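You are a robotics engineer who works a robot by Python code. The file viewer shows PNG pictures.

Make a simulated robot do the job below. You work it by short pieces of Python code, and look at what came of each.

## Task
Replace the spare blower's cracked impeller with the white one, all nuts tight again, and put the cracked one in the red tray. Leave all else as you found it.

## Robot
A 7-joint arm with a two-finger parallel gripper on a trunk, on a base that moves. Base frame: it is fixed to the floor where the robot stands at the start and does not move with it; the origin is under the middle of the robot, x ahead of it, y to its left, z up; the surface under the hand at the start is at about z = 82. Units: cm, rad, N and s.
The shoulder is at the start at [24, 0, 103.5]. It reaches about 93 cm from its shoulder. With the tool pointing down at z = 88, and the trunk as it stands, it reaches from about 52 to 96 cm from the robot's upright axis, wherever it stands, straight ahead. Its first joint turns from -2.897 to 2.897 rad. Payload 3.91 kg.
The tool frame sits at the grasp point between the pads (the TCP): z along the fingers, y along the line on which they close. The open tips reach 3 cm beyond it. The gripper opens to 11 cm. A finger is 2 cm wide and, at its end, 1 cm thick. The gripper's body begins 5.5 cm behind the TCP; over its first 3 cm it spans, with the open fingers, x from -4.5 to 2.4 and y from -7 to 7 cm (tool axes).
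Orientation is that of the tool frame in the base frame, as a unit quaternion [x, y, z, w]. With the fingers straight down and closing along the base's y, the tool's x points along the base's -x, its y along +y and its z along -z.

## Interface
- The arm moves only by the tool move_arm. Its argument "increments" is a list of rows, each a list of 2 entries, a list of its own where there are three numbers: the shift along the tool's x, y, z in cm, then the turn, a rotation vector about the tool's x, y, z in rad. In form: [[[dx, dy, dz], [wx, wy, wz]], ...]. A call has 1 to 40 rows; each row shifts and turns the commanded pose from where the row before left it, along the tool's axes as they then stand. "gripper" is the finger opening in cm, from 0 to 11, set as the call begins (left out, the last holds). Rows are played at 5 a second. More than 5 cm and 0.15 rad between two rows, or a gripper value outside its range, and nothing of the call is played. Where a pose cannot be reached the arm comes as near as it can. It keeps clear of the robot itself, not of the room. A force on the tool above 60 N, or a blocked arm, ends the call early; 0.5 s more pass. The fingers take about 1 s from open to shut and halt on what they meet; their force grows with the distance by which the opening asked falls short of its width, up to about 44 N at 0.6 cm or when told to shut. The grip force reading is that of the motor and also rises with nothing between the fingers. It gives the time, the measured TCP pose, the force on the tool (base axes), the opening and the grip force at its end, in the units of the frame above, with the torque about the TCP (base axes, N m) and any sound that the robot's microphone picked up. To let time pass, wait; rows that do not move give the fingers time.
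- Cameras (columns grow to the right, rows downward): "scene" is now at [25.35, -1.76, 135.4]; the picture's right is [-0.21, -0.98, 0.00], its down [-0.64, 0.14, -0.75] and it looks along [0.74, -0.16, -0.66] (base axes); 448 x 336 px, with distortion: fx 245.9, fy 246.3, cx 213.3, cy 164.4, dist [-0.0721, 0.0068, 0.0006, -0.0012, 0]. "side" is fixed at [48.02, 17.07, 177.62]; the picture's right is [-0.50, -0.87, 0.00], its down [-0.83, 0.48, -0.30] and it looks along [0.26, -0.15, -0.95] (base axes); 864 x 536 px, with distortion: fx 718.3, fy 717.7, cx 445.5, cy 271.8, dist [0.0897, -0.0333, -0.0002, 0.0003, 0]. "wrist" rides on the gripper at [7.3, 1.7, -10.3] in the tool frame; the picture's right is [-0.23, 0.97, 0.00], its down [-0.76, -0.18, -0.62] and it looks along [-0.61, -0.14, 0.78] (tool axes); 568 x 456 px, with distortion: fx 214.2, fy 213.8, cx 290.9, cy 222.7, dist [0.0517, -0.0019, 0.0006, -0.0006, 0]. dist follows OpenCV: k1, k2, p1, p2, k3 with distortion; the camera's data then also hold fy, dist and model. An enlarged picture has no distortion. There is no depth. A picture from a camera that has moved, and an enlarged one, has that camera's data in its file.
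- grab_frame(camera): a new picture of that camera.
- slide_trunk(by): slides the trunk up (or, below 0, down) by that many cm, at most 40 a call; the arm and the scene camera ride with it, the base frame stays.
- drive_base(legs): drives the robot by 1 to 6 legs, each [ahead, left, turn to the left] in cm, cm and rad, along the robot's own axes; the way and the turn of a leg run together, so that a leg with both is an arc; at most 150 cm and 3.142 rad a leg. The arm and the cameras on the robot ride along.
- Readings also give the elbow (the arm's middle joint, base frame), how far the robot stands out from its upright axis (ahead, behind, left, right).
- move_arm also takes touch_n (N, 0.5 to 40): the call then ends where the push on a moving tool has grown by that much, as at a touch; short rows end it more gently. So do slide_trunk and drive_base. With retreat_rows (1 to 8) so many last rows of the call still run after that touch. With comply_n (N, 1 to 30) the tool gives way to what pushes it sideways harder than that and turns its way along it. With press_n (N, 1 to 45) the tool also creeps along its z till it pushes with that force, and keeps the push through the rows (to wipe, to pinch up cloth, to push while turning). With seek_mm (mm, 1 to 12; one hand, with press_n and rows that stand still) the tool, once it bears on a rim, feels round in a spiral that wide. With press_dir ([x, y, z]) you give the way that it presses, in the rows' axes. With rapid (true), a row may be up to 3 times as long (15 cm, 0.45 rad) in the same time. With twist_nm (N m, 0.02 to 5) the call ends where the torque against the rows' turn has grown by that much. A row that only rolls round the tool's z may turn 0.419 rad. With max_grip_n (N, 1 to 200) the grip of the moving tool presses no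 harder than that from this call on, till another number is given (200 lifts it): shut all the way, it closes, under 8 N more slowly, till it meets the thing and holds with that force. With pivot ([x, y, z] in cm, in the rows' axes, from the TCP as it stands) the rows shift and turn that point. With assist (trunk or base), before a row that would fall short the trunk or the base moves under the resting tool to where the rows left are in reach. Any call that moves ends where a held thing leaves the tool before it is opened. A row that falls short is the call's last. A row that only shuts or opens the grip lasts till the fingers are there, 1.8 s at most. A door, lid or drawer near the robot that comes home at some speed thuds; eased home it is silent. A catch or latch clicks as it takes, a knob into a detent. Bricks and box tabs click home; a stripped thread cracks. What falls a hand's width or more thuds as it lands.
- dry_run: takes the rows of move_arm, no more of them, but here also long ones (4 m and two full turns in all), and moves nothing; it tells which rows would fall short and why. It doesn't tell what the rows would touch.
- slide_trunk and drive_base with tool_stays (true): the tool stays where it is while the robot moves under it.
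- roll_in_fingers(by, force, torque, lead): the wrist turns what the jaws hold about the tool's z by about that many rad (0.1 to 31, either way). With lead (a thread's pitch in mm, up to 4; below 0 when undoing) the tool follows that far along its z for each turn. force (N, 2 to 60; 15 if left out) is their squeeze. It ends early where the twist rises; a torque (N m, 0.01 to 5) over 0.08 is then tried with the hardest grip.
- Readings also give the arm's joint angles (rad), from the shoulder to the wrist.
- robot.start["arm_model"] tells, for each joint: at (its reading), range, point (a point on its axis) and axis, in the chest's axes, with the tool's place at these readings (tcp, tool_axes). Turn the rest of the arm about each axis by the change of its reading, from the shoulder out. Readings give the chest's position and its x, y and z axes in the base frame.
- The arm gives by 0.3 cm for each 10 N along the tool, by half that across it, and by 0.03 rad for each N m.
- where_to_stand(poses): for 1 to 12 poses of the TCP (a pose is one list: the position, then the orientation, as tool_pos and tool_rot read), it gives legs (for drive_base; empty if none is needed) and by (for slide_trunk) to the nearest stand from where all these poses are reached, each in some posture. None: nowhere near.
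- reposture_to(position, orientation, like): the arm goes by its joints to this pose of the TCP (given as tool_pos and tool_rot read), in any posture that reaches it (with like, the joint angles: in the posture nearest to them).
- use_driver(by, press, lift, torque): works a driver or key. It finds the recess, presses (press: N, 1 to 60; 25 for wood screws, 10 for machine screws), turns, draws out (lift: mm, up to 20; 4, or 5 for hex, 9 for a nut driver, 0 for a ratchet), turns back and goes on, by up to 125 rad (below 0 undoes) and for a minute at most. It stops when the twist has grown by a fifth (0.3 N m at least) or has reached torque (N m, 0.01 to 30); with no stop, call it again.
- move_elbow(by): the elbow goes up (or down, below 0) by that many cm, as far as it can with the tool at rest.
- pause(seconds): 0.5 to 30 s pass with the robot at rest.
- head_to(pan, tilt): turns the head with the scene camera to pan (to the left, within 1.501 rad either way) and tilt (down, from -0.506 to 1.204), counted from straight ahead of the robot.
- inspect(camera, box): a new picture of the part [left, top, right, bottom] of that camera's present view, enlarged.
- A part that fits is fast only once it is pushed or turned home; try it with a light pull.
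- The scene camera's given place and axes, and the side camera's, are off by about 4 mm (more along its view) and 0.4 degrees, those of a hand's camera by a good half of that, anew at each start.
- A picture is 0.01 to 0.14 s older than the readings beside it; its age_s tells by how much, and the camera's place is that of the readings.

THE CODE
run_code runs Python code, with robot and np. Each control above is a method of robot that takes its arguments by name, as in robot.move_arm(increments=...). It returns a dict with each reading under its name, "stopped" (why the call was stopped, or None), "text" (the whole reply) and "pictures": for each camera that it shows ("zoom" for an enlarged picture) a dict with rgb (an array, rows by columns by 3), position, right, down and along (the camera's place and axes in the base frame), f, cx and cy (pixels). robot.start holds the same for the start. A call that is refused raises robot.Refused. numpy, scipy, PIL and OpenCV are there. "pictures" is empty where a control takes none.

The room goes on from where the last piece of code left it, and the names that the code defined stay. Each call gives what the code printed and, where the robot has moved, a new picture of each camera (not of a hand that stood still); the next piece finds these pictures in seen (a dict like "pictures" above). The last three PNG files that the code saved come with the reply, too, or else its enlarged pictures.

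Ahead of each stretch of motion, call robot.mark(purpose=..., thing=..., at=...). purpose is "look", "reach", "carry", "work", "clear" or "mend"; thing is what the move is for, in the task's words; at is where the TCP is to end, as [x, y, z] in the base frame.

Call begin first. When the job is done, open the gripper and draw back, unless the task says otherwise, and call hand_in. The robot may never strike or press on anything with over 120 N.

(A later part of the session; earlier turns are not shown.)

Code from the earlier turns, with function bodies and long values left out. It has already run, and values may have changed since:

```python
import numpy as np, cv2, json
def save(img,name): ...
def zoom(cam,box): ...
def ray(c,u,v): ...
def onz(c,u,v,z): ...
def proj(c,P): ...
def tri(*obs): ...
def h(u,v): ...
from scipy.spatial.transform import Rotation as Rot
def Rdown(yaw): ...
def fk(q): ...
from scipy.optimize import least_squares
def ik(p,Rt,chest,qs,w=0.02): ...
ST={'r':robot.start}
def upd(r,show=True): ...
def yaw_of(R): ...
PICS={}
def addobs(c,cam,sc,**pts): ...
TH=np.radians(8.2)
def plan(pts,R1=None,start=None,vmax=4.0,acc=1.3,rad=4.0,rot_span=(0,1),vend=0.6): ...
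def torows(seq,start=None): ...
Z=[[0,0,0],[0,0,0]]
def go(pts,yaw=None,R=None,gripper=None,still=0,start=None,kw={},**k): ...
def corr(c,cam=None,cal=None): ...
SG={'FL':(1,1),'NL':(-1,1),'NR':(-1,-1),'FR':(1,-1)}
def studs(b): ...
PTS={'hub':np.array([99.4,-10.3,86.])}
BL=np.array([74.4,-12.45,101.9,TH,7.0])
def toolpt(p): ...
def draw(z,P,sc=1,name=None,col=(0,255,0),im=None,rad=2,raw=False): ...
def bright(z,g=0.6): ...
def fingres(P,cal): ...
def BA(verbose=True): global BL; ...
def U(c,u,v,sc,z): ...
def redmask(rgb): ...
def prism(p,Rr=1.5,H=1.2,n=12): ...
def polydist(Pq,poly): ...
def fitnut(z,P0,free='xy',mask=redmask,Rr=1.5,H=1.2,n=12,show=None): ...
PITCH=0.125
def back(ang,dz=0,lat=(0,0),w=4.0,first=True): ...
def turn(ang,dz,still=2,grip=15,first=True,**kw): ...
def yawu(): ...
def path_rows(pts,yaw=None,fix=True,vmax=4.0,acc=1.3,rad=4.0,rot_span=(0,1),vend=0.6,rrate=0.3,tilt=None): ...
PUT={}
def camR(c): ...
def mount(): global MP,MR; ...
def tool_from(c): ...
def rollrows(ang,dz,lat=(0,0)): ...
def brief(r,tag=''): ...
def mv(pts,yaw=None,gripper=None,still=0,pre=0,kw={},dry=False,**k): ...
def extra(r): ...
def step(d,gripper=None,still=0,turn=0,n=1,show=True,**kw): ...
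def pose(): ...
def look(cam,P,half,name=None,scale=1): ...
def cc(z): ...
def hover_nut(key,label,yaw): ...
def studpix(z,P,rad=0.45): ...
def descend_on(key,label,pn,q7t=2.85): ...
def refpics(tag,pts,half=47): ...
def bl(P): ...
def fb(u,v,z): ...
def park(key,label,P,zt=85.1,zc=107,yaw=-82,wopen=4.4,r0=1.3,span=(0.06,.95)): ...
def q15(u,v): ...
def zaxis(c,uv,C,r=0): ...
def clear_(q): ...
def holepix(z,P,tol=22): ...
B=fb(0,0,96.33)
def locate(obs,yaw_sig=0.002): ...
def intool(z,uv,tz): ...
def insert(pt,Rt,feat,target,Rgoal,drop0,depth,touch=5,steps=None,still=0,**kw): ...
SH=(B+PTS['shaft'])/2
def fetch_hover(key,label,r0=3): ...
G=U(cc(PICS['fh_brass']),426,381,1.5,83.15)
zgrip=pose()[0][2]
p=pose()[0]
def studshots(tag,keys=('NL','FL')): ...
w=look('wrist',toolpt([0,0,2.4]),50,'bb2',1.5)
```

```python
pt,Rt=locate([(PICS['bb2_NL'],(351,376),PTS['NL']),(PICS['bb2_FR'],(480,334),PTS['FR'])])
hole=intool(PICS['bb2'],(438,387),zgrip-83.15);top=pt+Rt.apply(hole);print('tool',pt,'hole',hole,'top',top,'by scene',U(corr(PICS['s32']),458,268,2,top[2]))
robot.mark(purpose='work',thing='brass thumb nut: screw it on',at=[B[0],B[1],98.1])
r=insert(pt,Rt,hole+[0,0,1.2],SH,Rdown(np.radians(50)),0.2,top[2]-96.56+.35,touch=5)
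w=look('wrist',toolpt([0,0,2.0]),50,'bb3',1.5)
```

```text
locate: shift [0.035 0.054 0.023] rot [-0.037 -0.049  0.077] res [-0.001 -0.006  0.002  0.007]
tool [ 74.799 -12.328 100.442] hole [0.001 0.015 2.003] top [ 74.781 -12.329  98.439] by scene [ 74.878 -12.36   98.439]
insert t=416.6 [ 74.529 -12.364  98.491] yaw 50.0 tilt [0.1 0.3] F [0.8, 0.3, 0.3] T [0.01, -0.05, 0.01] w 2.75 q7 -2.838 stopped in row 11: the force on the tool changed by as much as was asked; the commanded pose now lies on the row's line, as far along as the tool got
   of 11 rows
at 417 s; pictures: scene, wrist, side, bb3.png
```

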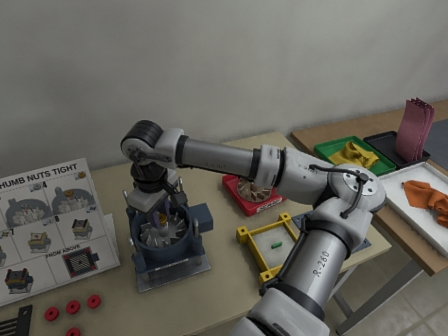

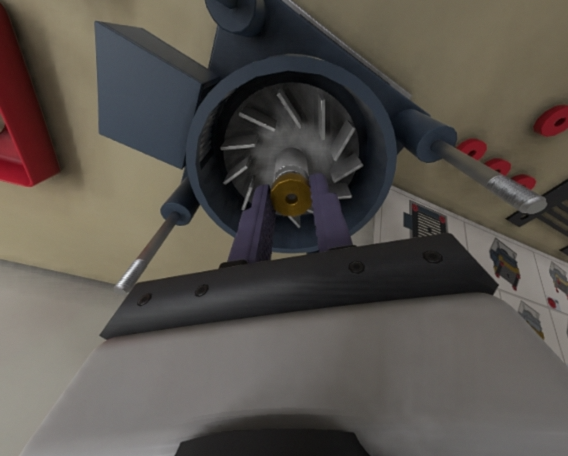

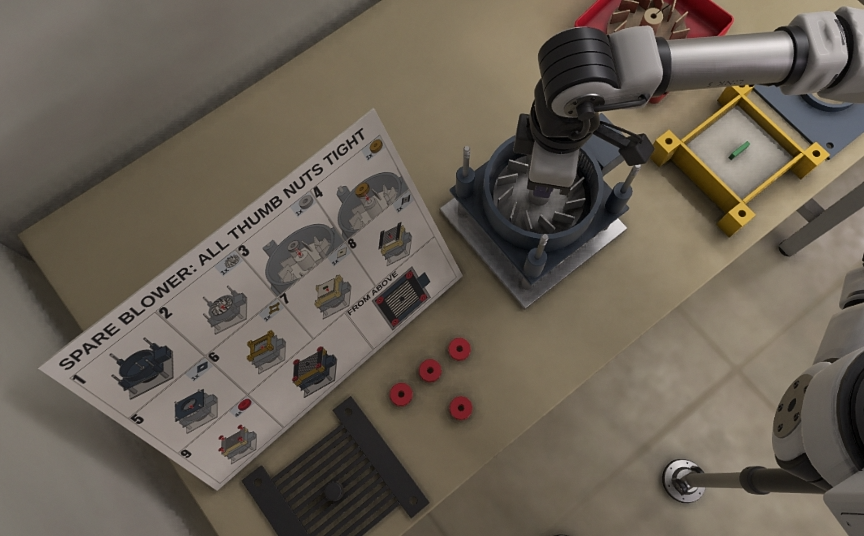

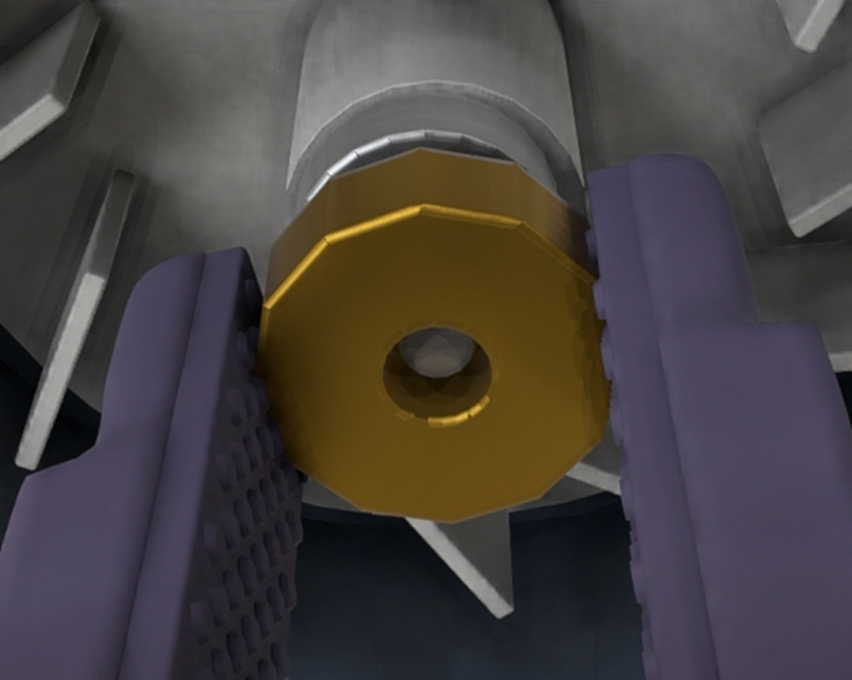

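```python
def tstroke(ang,pre=0.0,grip=14,tw=0.12,first=True,still=2):
    rows=([Z] if first else [])+([[[0,0,float(pre)],[0,0,0]]] if pre else [])+rollrows(ang,PITCH*ang/2/np.pi)+[Z]*still
    r=brief(robot.move_arm(increments=rows,gripper=0,max_grip_n=grip,twist_nm=tw),' TIGHT');extra(r);return r
A=np.radians(330)
r=tstroke(A,pre=0.1,first=False)
w=look('wrist',toolpt([0,0,2.0]),50,'bb4',1.5)
```

```text
TIGHT t=420.5 [ 74.549 -12.232  98.414] yaw -280.1 tilt [0.1 0.2] F [0.38, -0.32, 3.17] T [0.1, 0.03, -0.01] w 2.75 q7 2.868
at 421 s; pictures: scene, wrist, side, bb4.png
```

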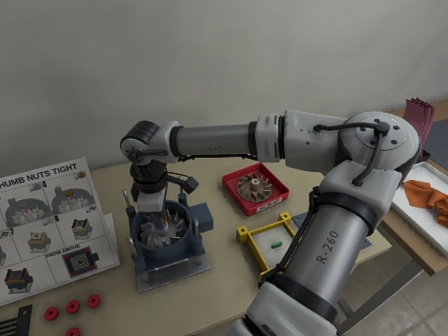

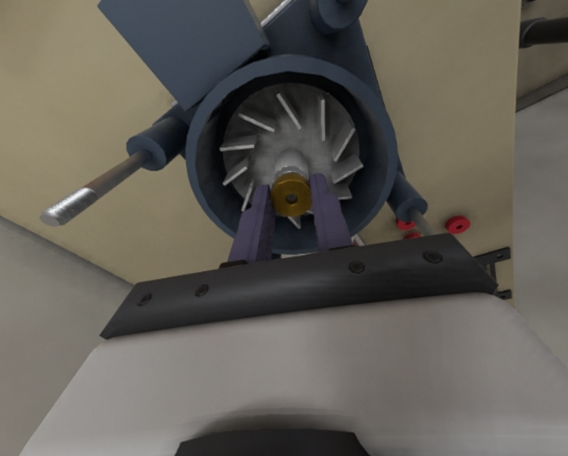

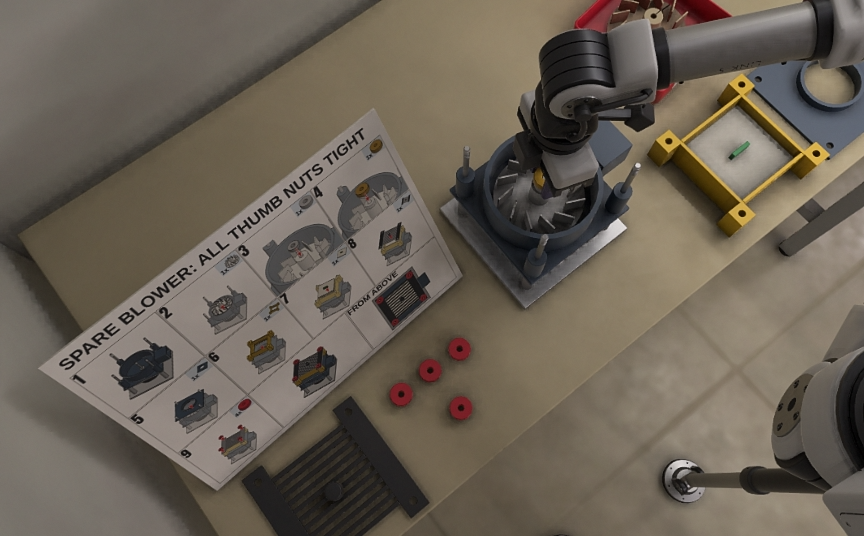

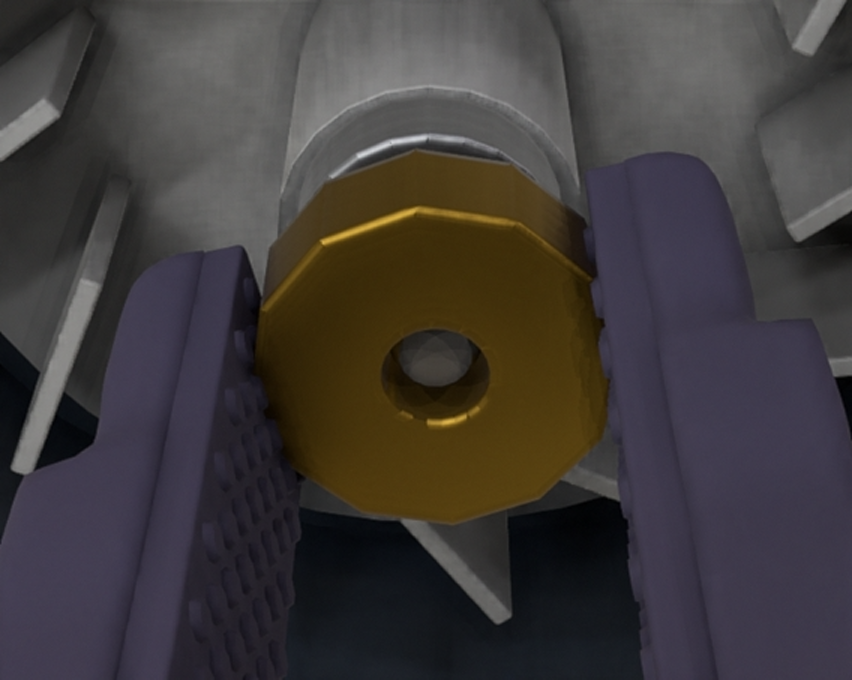

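```python
def latf(r):
    F=np.array(r.get('mean force',[0,0,0]));return np.clip(F[:2]*0.012,-.1,.1) if np.hypot(*F[:2])>2 else (0,0)
def slowrows(ang,rate=0.12):
    n=int(np.ceil(ang/rate));return [[[0,0,float(PITCH*ang/n/2/np.pi)],[0,0,float(ang/n)]]]*n
for k in range(2):
    back(-A,-0.08 if k==0 else 0,lat=latf(r));r=tstroke(A)
    if r['stopped']:break
if not r['stopped']:
    back(-A,0,lat=latf(r))
    a1=np.radians(200);rows=[Z]+rollrows(a1,PITCH*a1/2/np.pi)+slowrows(A-a1)+[Z]*2
    r=brief(robot.move_arm(increments=rows,gripper=0,max_grip_n=14,twist_nm=0.1),' LAST');extra(r);print(len(rows))
w=look('wrist',toolpt([0,0,2.0]),50,'bb5',1.5)
```

```text
back t=424.8 [ 74.489 -12.345  98.454] yaw 50.1 tilt [-0.2  0. ] F [-0.2, 1.1, -0.1] T [0.02, 0.03, -0.03] w 4.03 q7 -2.834 
 TIGHT t=430.1 [ 74.579 -12.468  98.298] yaw -280.4 tilt [ 0.1 -0. ] F [-0.99, -4.53, 0.41] T [-0.06, -0.02, 0.01] w 2.77 q7 2.873 
 back t=434.8 [ 74.506 -12.322  98.212] yaw 50.0 tilt [-0.2  0.2] F [0.4, 0.1, 0.1] T [0.01, -0.02, -0.02] w 4.04 q7 -2.833 
 TIGHT t=439.7 [ 74.502 -12.44   98.123] yaw -280.2 tilt [ 0.1 -0.1] F [0.78, -0.51, 0.25] T [0.01, 0.01, -0.02] w 2.88 q7 2.871 
 back t=444.0 [ 74.458 -12.405  98.097] yaw 50.3 tilt [-0.   0.3] F [0.8, 0.9, -0.4] T [0.0, -0.01, 0.0] w 3.98 q7 -2.838 
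 LAST t=450.8 [ 74.454 -12.322  98.008] yaw -237.1 tilt [0.3 0.2] F [0.5, 0.2, -0.1] T [-0.02, 0.03, -0.12] w 2.9 q7 2.143 stopped in row 25: the torque grew by the amount asked; the commanded pose is now the measured one
32
at 451 s; pictures: scene, wrist, side, bb5.png
```

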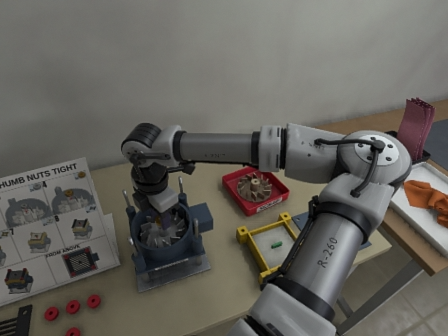

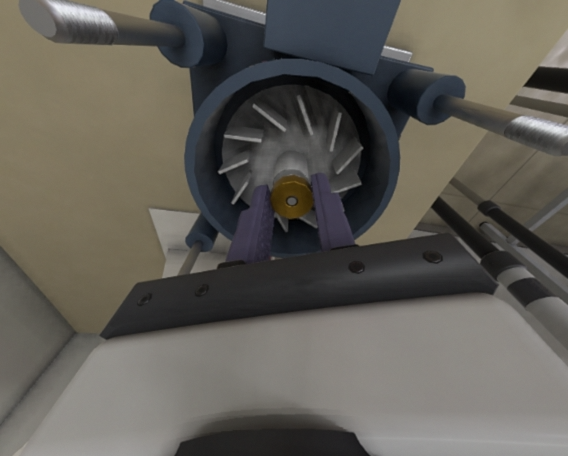

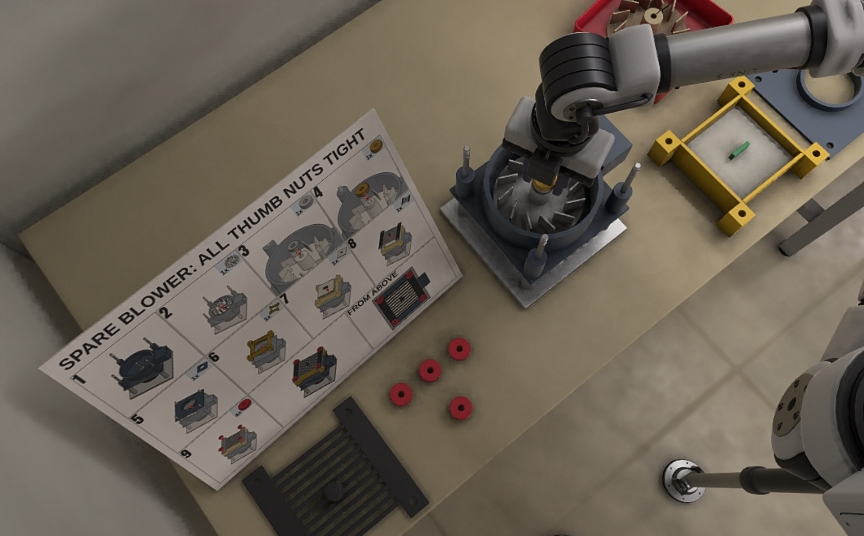

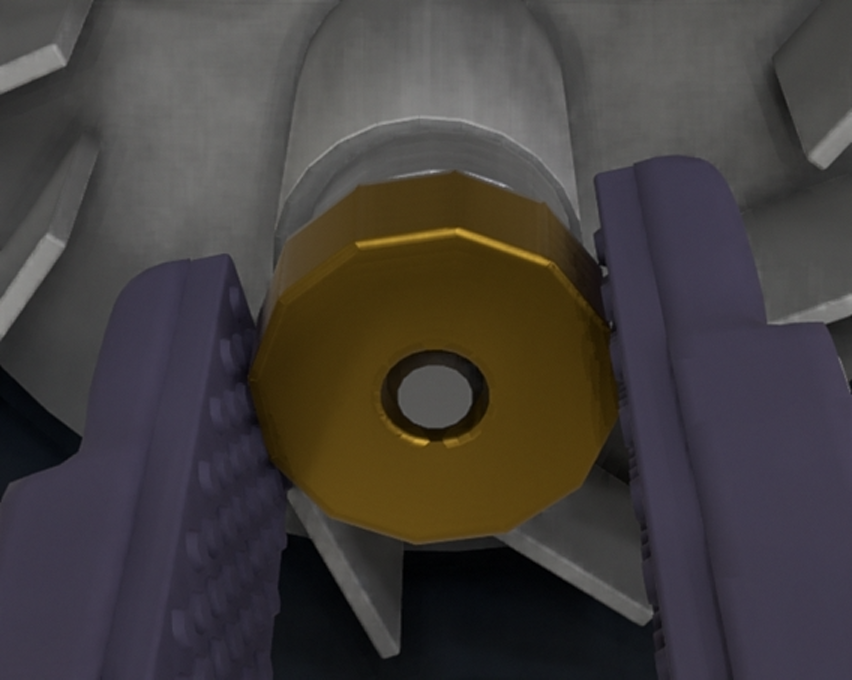

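```python
def snug(target=0.22,da=0.03,nmax=14,grip=25):
    log=[]
    for k in range(nmax):
        r=robot.move_arm(increments=[[[0,0,0],[0,0,da]]],gripper=0,max_grip_n=grip);ST['r']=r
        log.append(r['torque'][2]);extra(r)
        if r['torque'][2]>=target or r['stopped']:break
    print('   torque',log,'yaw',round(yawu(),1),'q7',r['joint angles'][6],'F',r['wrist_force']);return log
snug()
w=look('wrist',toolpt([0,0,2.0]),50,'bb6',1.5)
```

```text
torque [0.09, 0.12, 0.11, 0.16, 0.17, 0.2, 0.2, 0.24] yaw -250.2 q7 2.367 F [-0.4, -0.3, -0.6]
at 455 s; pictures: scene, wrist, side, bb6.png
```

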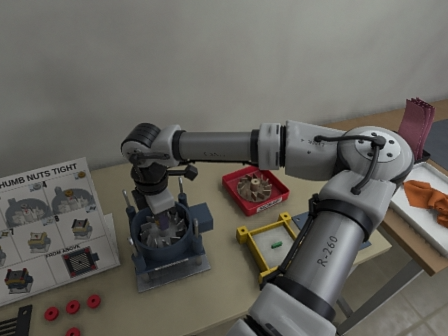

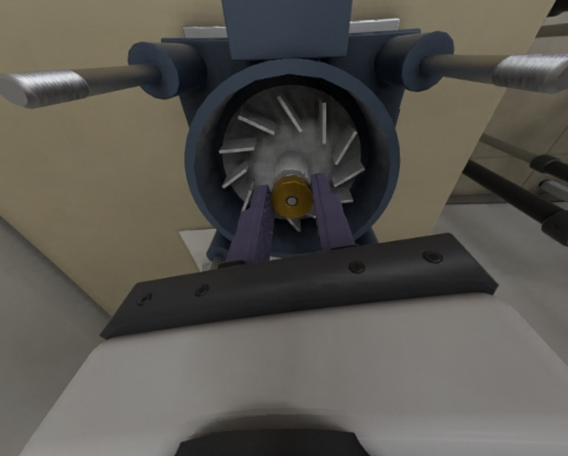

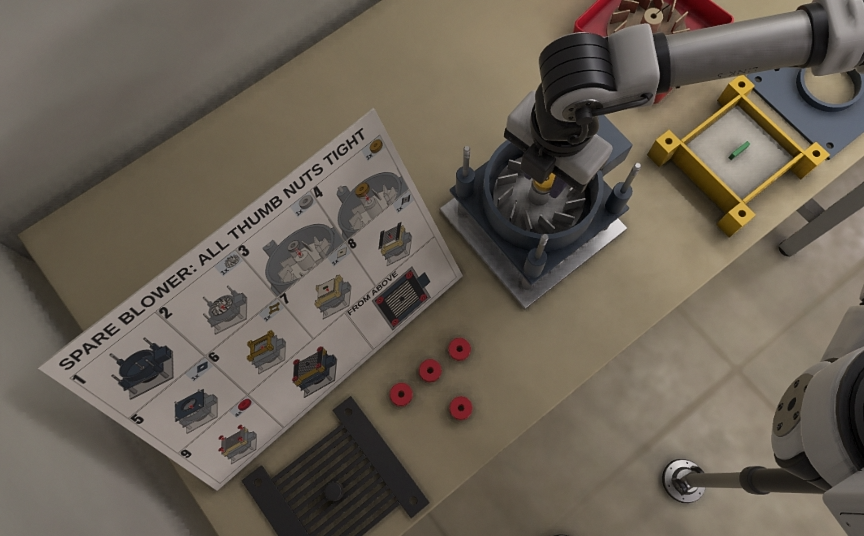

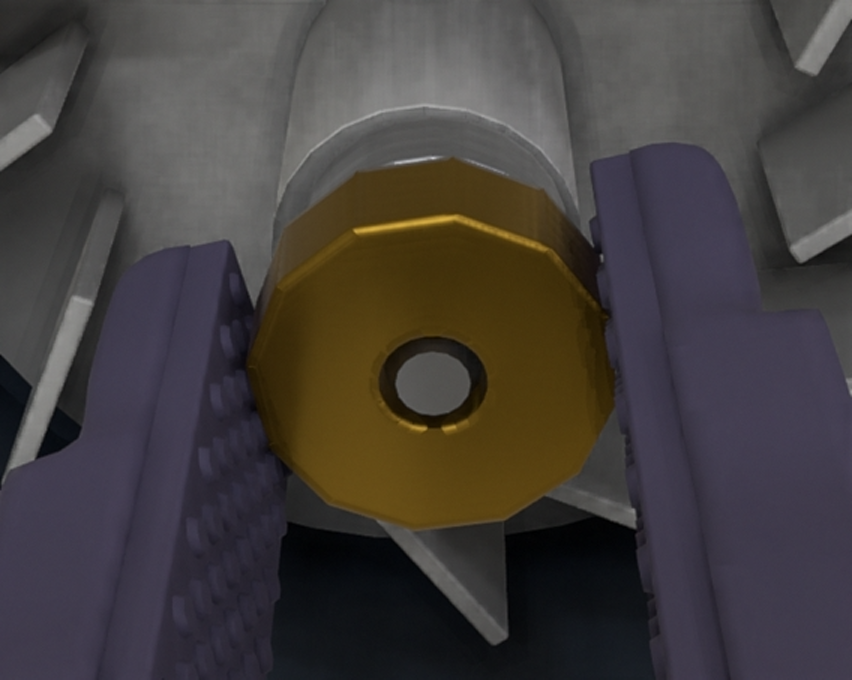

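```python
robot.mark(purpose='clear',thing='brass thumb nut',at=[B[0],B[1],107])
step([0,0,0],gripper=4.4)
step([0,0,2.2],n=2)
P=PUT['cover'][0];p=pose()[0]
robot.mark(purpose='reach',thing='cover of the blower',at=list(P))
mv([[p[0],p[1],108],[P[0],P[1],106],[P[0],P[1],88.6]],yaw=-81.4,rad=[2.5,9],rot_span=(0.02,.97),gripper=11,vend=1.0)
w=look('wrist',[P[0],P[1]+2,82.5],215,'cb1',2)
d=look('side',fb(0,0,95),72,'d33')
a=look('wrist',P+Rdown(np.radians(-81.4)).apply([7,-7,3.2]),47,'cb1_NL',1.5);b=look('wrist',P+Rdown(np.radians(-81.4)).apply([7,7,3.2]),47,'cb1_FL',1.5)
save(np.hstack([cv2.resize(bright(z)['rgb'],None,fx=1.5,fy=1.5,interpolation=cv2.INTER_CUBIC) for z in (a,b)]),'cb1_h.png')
import os,time
os.utime('cb1.png');os.utime('d33.png')
```

```text
step t=455.8 [ 74.48  -12.412  97.97 ] yaw -250.7 tilt [0.4 0.1] F [-0.1, -0.09, 0.1] T [0.01, 0.01, 0.01] w 4.41 q7 2.375 
step t=456.6 [ 74.47  -12.499 100.38 ] yaw -250.8 tilt [ 0.4 -0. ] F [0.4, -0.4, 0.5] T [0.03, 0.0, 0.01] w 4.41 q7 2.361 
mv t=461.8 [ 70.536 -60.499  88.195] yaw -81.2 tilt [-0.2  0.4] F [-0.4, 0.8, 0.8] T [0.02, 0.0, 0.02] w 10.99 q7 -1.871 
   rows 24 err [ 0.136  0.179 -0.405] joints [1.655, 1.51, -1.628, 1.506, -1.623, 1.515, -1.871] elbow [35.81, -51.83, 111.23]
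at 462 s; pictures: scene, wrist, side, cb1.png, cb1_h.png, d33.png
```

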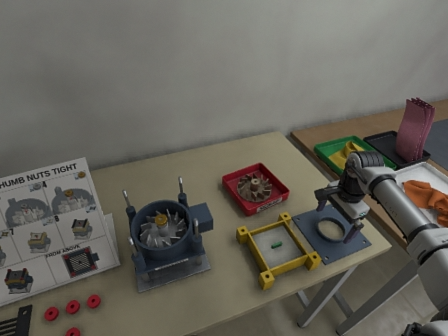

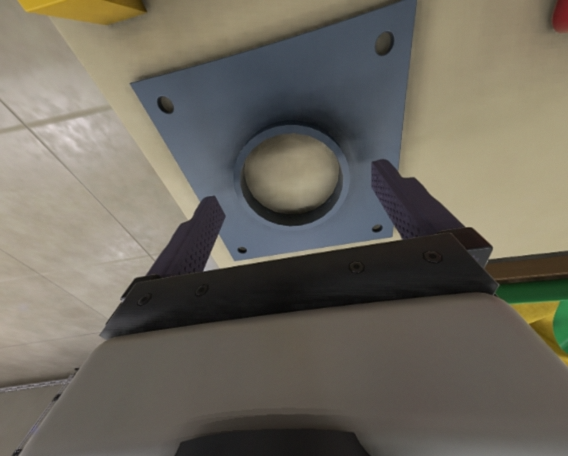

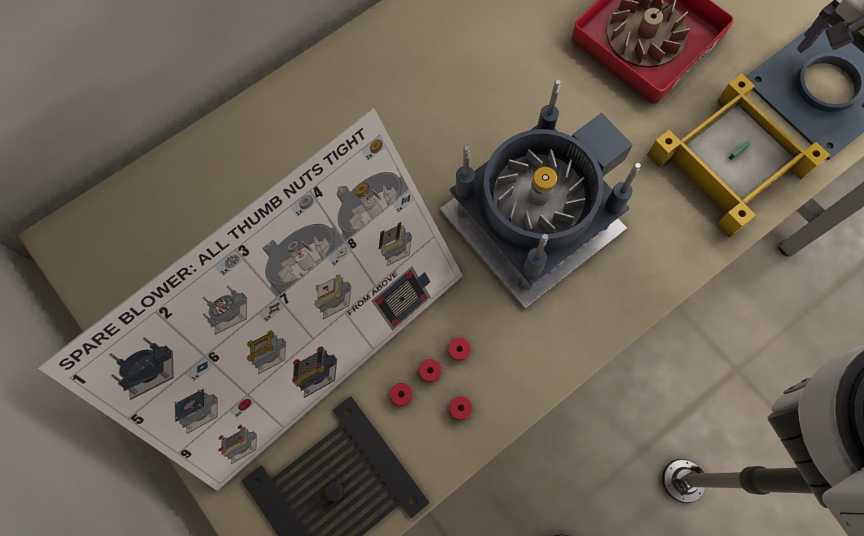

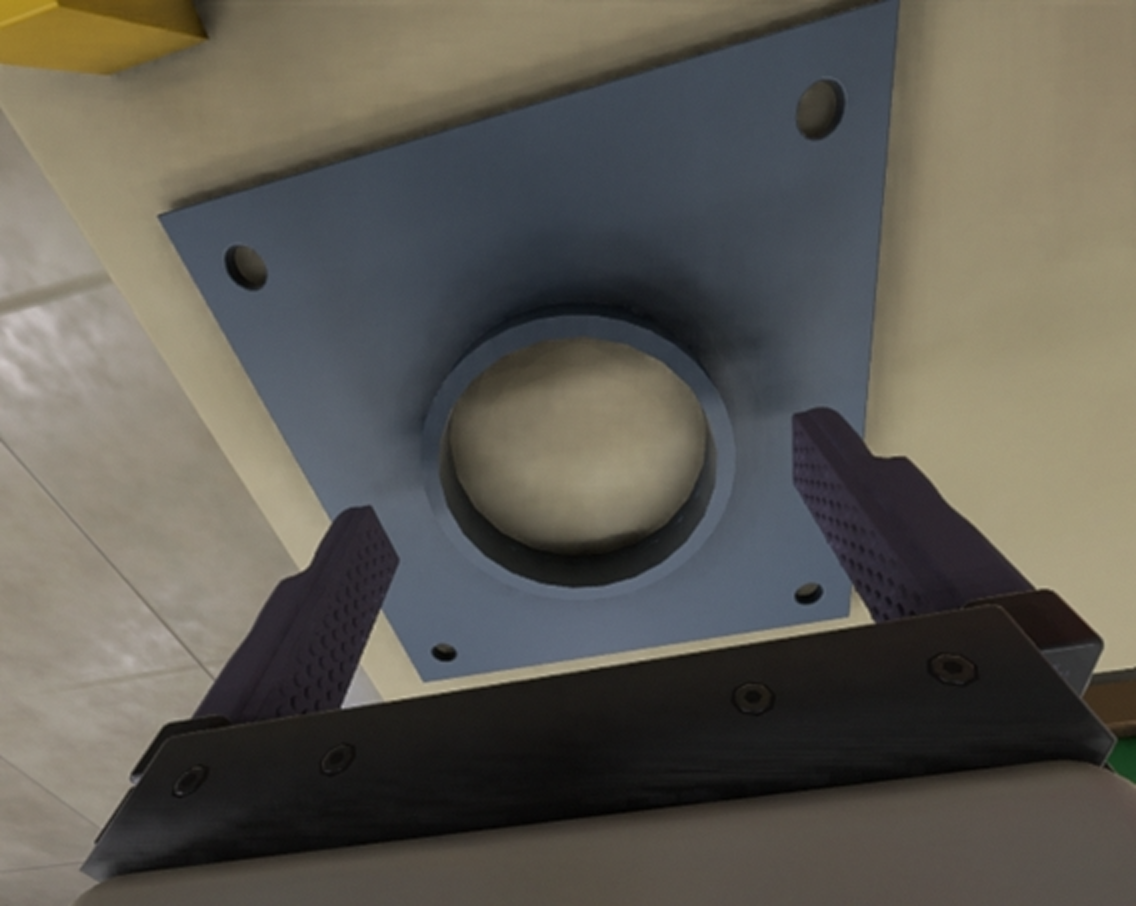

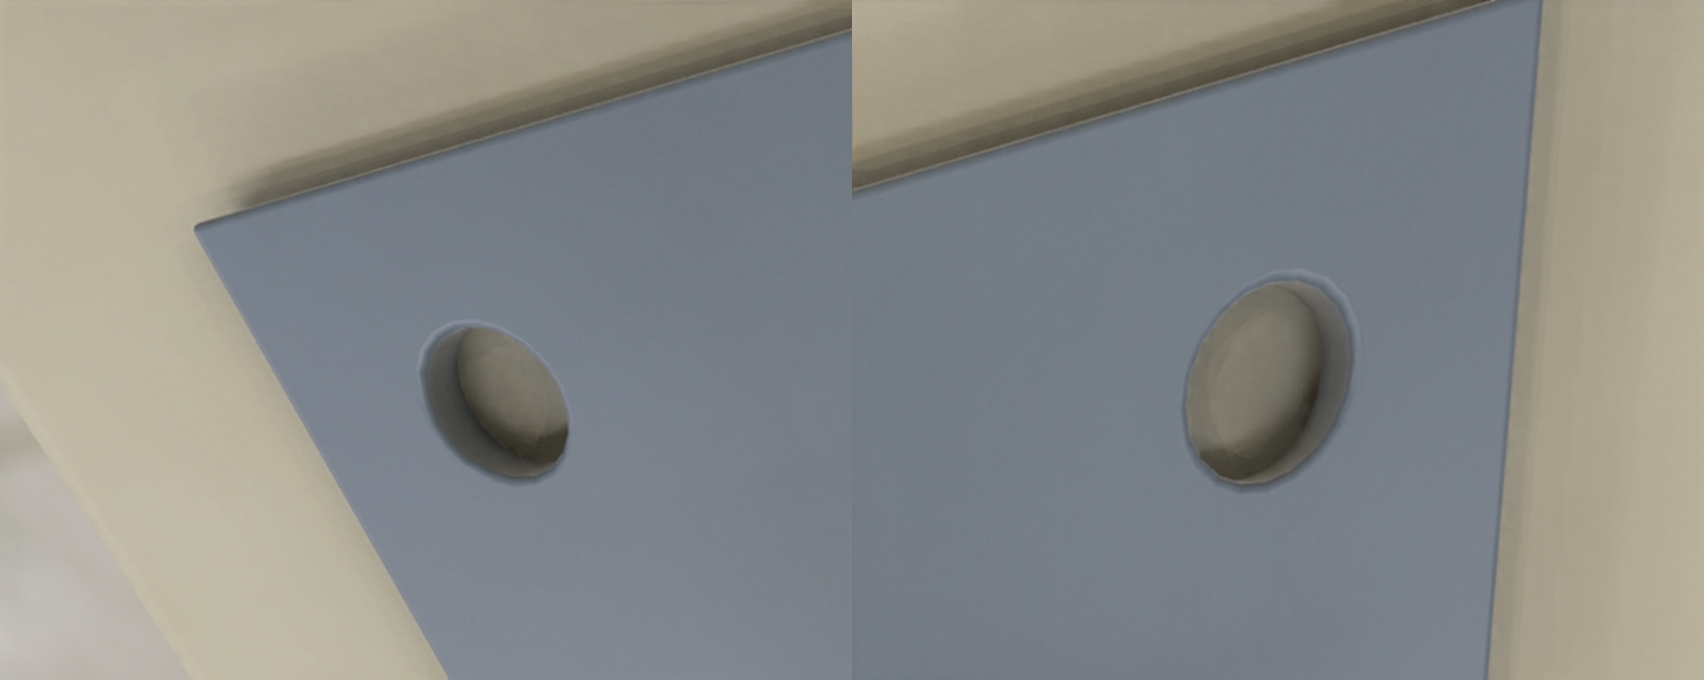

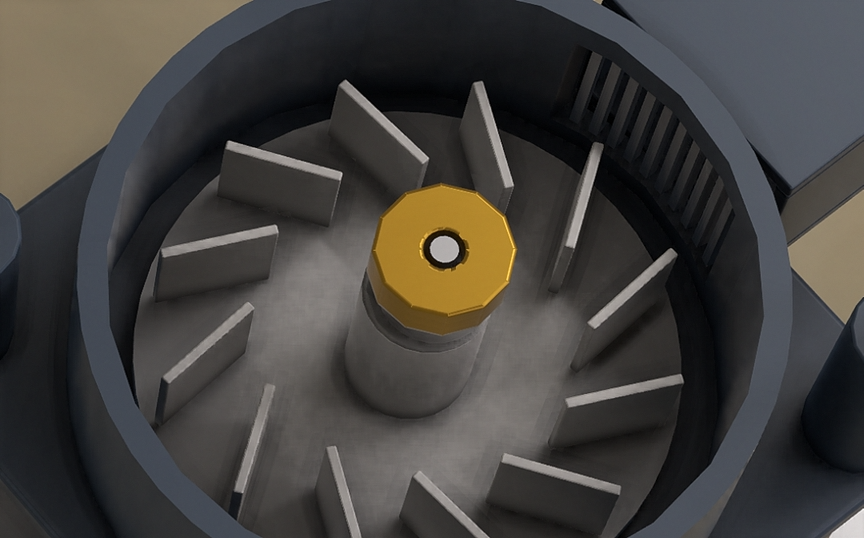

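```python
def fitplate(obs,x0,tilt=False,camf=cc):
    """obs: (pic,(u,v),scale,key). returns centre, yaw (and tilt) of the 14 cm hole square"""
    def pts(x):
        R=Rot.from_euler('z',x[3])
        if tilt:R=Rot.from_rotvec([x[4],x[5],0])*R
        return {k:x[:3]+R.apply([7*i,7*j,0]) for k,(i,j) in SG.items()}
    def f(x):
        P=pts(x);out=[]
        for z,uv,sc,k in obs:
            c=camf(z);out+=list((proj(c,P[k])[0]-[(uv[0]+.5)/sc-.5,(uv[1]+.5)/sc-.5])/c['f']*np.linalg.norm(P[k]-c['position']))
        return np.array(out)
    s=least_squares(f,np.r_[x0,[0,0]] if tilt else x0);print('   plate',s.x[:3],np.degrees(s.x[3:]),'res',np.abs(s.fun).max().round(3));return s.x,pts(s.x)
w=PICS['cb1']
x,_=fitplate([(PICS['cb1_NL'],(495,402),1.5,'NL'),(PICS['cb1_FL'],(418,381),1.5,'FL'),(w,(443,652),2,'NR'),(w,(808,593),2,'FR')],np.r_[P[:2],82.4,TH])
ycov=np.degrees(x[3])-90
mv([[x[0],x[1],87.2],[x[0],x[1],x[2]+3.17]],yaw=ycov,vmax=1.0,rad=.4,gripper=10.4)
r=step([0,0,0],gripper=0,max_grip_n=38)
print('tips over plate',pose()[0][2]-3-x[2])
robot.mark(purpose='carry',thing='cover of the blower',at=[B[0],B[1],98.5])
p=pose()[0]
mv([[p[0],p[1],108],[B[0],B[1],108],[B[0],B[1],106.1]],yaw=np.degrees(BL[3])-90,rad=[9,1.2],vmax=3.2,acc=1.0)
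def holeshots(tag,ht,keys=('NL','FL'),off=(0,0)):
    out=[]
    for k in keys:
        i,j=SG[k];z=look('wrist',toolpt([7*j+off[0],7*i+off[1],ht]),47,tag+'_'+k,1.5);out.append(draw(bright(z,.5),[PTS[k]],1.5))
    save(np.hstack(out),tag+'_h.png')
holeshots('cb2',3.17)
w=look('wrist',toolpt([3,0,3]),250,'cb2',2)
d=look('side',fb(0,0,102),130,'d34')
os.utime('cb2_h.png')
```

```text
plate [ 70.504 -60.795  82.501] [8.192] res 0.037
mv t=462.7 [ 70.473 -60.858  85.648] yaw -81.6 tilt [ 0.3 -0.2] F [-0.5, -0.3, 0.4] T [0.02, 0.03, 0.05] w 10.41 q7 -1.869 
   rows 3 err [-0.031 -0.062 -0.023] joints [1.655, 1.48, -1.66, 1.496, -1.66, 1.471, -1.869] elbow [35.92, -51.95, 109.95]
step t=463.8 [ 70.464 -60.849  85.659] yaw -81.6 tilt [ 0.3 -0.2] F [0.08, -0.07, 0.1] T [0.0, 0.02, -0.01] w 8.99 q7 -1.869 
tips over plate 0.15802942080746618
mv t=469.2 [ 74.8   -12.433 106.21 ] yaw -81.7 tilt [-0.2  0.2] F [1.1, -0.2, -4.0] T [-0.04, 0.06, 0.04] w 8.96 q7 -0.606 
   rows 25 err [ 0.243 -0.093  0.11 ] joints [1.021, 1.868, -1.368, 2.1, -1.21, 1.588, -0.606] elbow [55.98, -43.17, 124.9]
at 469 s; pictures: scene, wrist, side, cb2.png, cb2_h.png, d34.png
```

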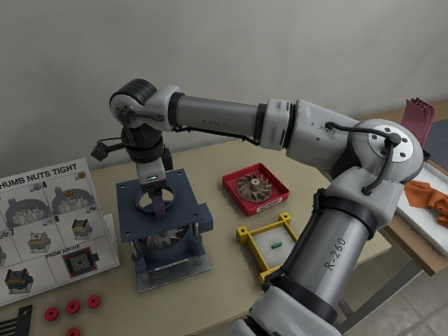

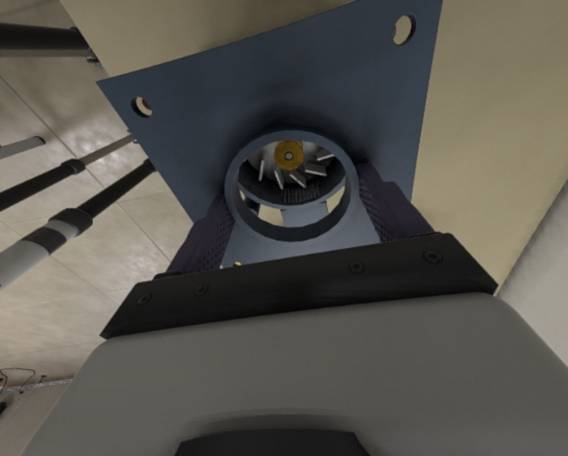

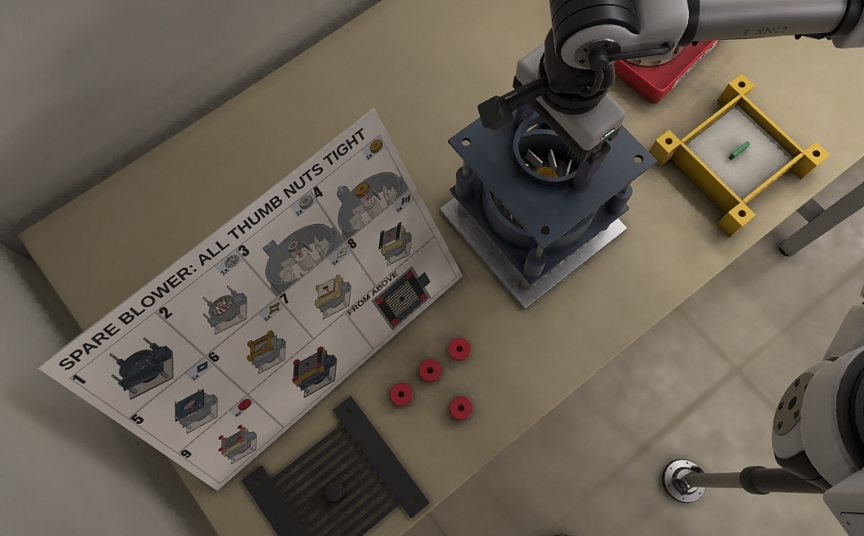

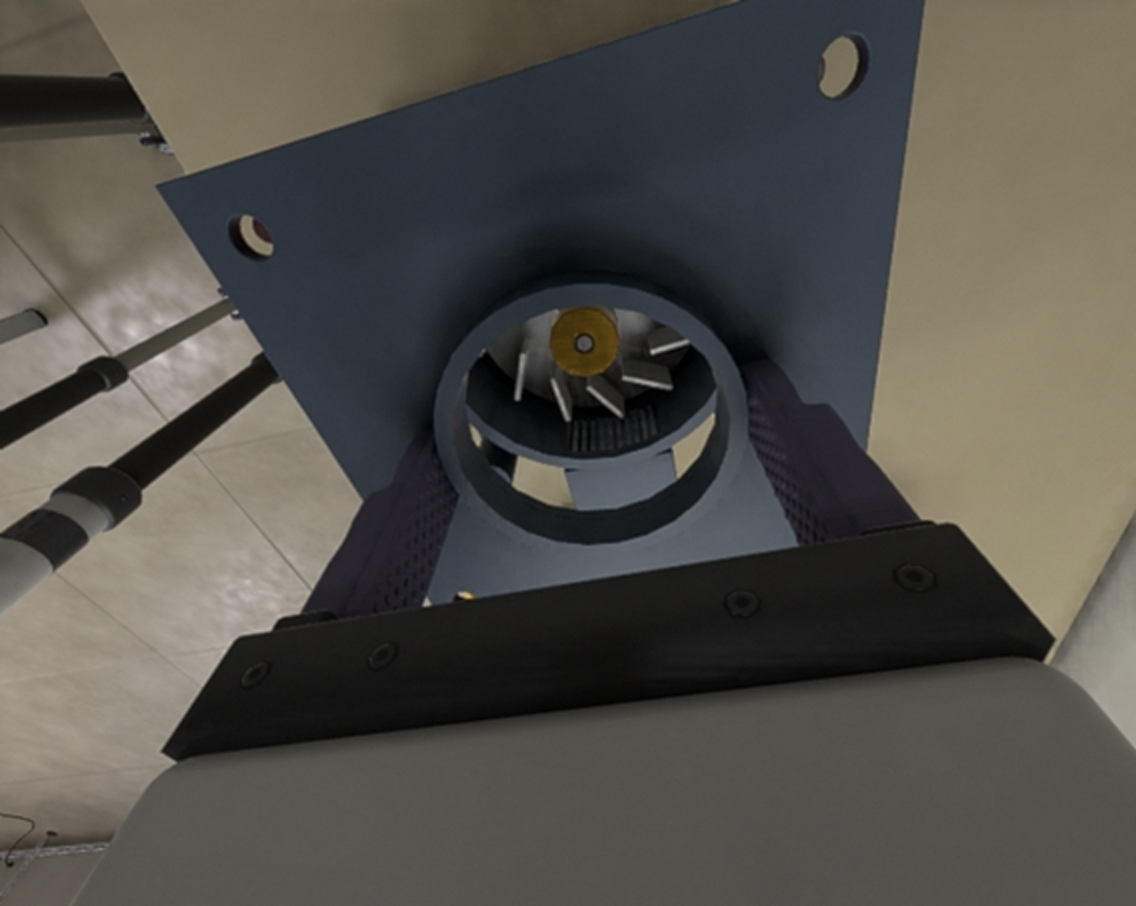

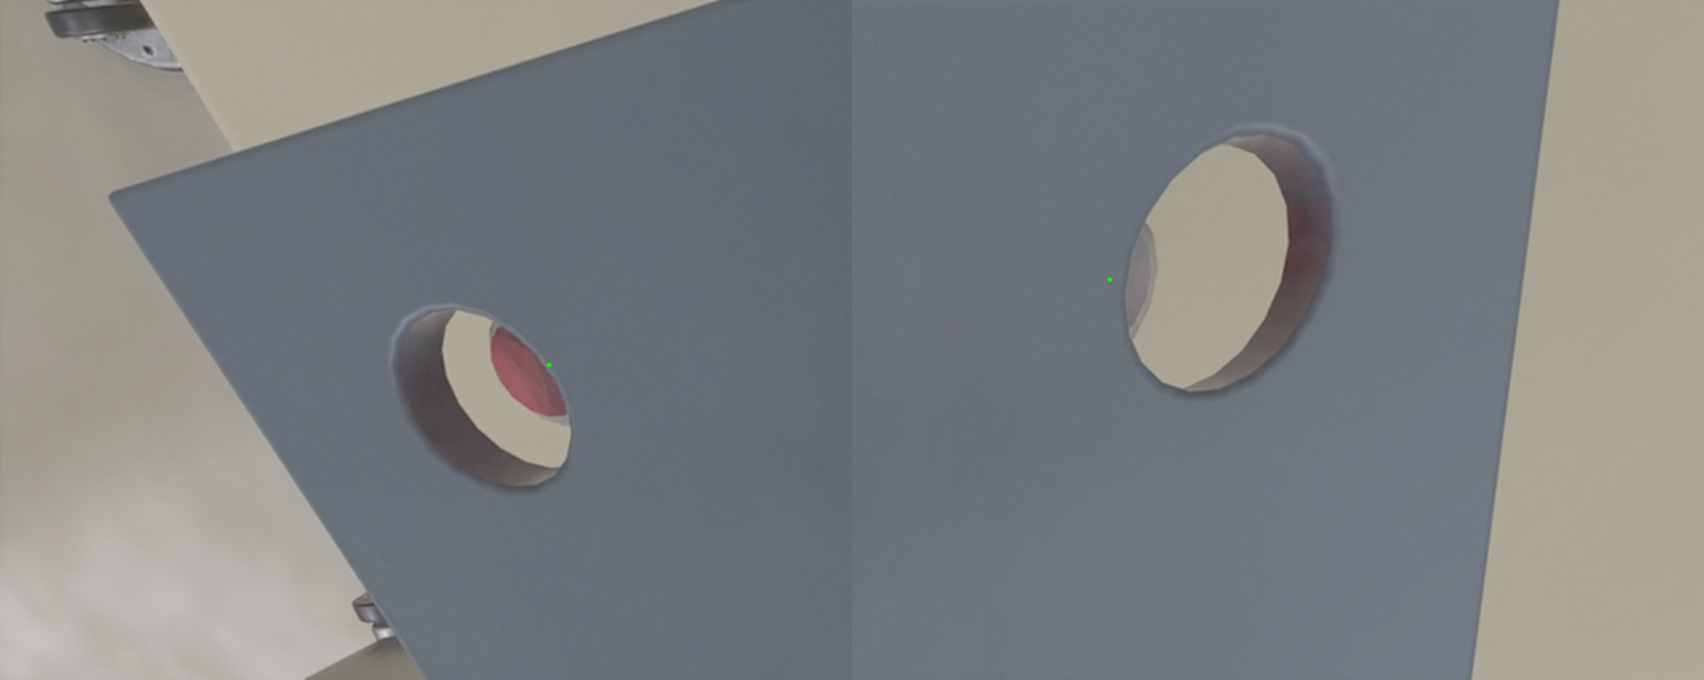

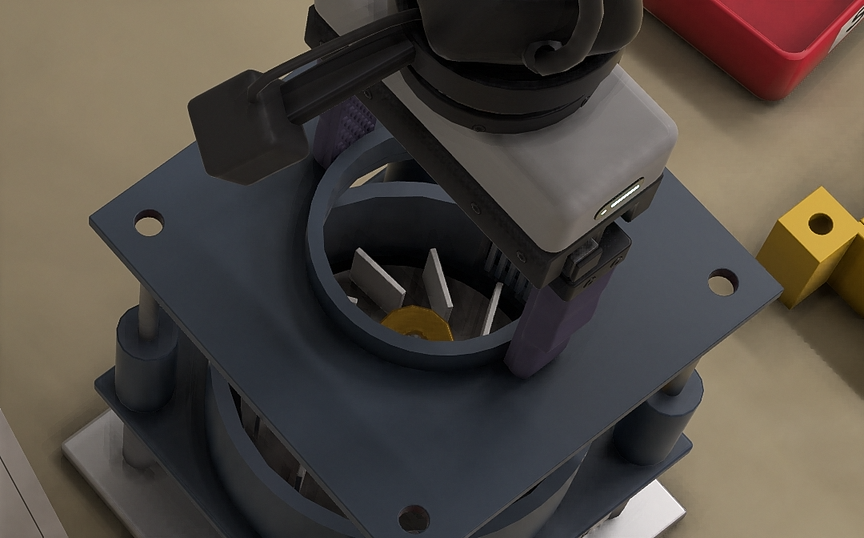

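```python
def located(pt,Rt):
    def camf(z):
        c=corr(z)
        if z['cam']=='wrist':
            dR=Rt*z['tR'].inv();c['position']=pt+dR.apply(c['position']-z['tp'])
            for k in ('right','down','along'):c[k]=dR.apply(c[k])
        return c
    return camf
def s15(u,v,sc):return ((u+.5)/sc*1.5-.5,(v+.5)/sc*1.5-.5)
pt,Rt=locate([(PICS['cb2_NL'],(537,371),PTS['NL']),(PICS['cb2_FL'],(251,283),PTS['FL']),(PICS['cb2'],s15(584,343,2),PTS['shaft'])])
ow=[(PICS['cb2_NL'],(481,397),1.5,'NL'),(PICS['cb2_FL'],(378,262),1.5,'FL')]
od=[(PICS['d34'],(149,222.5),1,'FL'),(PICS['d34'],(724,282),1,'NR'),(PICS['d34'],(414,519),1,'NL')]
x0=np.r_[B[:2],103,TH]
print(pt,BL[:2],np.degrees(BL[3]))
fitplate(ow,x0,camf=located(pt,Rt));fitplate(od,x0,camf=located(pt,Rt))
x,hp=fitplate(ow+od,x0,tilt=True,camf=located(pt,Rt))
for k in hp:print(k,hp[k]-PTS[k])
```

```text
locate: shift [ 0.056  0.022 -0.045] rot [-0.1   -0.058 -0.006] res [-0.004 -0.014 -0.014 -0.001  0.025  0.019]
[ 74.795 -12.363 106.155] [ 74.557 -12.34 ] 8.284667647755779
   plate [ 74.811 -12.318 103.042] [8.242] res 0.0
   plate [ 74.845 -12.327 103.092] [8.379] res 0.02
   plate [ 74.842 -12.323 103.059] [ 8.258 -0.089  0.422] res 0.029
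FL [0.287 0.012 1.109]
NL [0.291 0.019 1.214]
NR [0.284 0.022 1.221]
FR [0.28  0.015 1.116]
at 469 s; pictures: none, as the robot has not moved
```

```python
def insert_plate(pt,Rt,x,drop0,depth,touch=8,hb=0.0,**kw):
    Rp=Rot.from_rotvec([x[4],x[5],0])*Rot.from_euler('z',x[3]);Rg=Rot.from_euler('z',BL[3])*Rp.inv()*Rt
    feat=Rt.inv().apply(x[:3]-pt)
    return insert(pt,Rt,feat,BL[:2],Rg,drop0,depth,touch=touch,**kw)
robot.mark(purpose='work',thing='cover of the blower: slide it down the studs',at=[B[0],B[1],98.5])
r=insert_plate(pt,Rt,x,0.15,x[2]-95.35+.4,touch=9)
w=look('wrist',toolpt([3,0,3]),250,'cb3',2)
d=look('side',fb(0,0,96),130,'d35')
```

```text
insert t=474.4 [ 74.485 -12.284  98.456] yaw -81.7 tilt [0.1 0. ] F [0.8, -0.6, -3.0] T [-0.09, 0.07, -0.03] w 8.96 q7 -0.562 stopped in row 22: the force on the tool changed by as much as was asked; the commanded pose now lies on the row's line, as far along as the tool got
   of 22 rows
at 474 s; pictures: scene, wrist, side, cb3.png, d35.png
```

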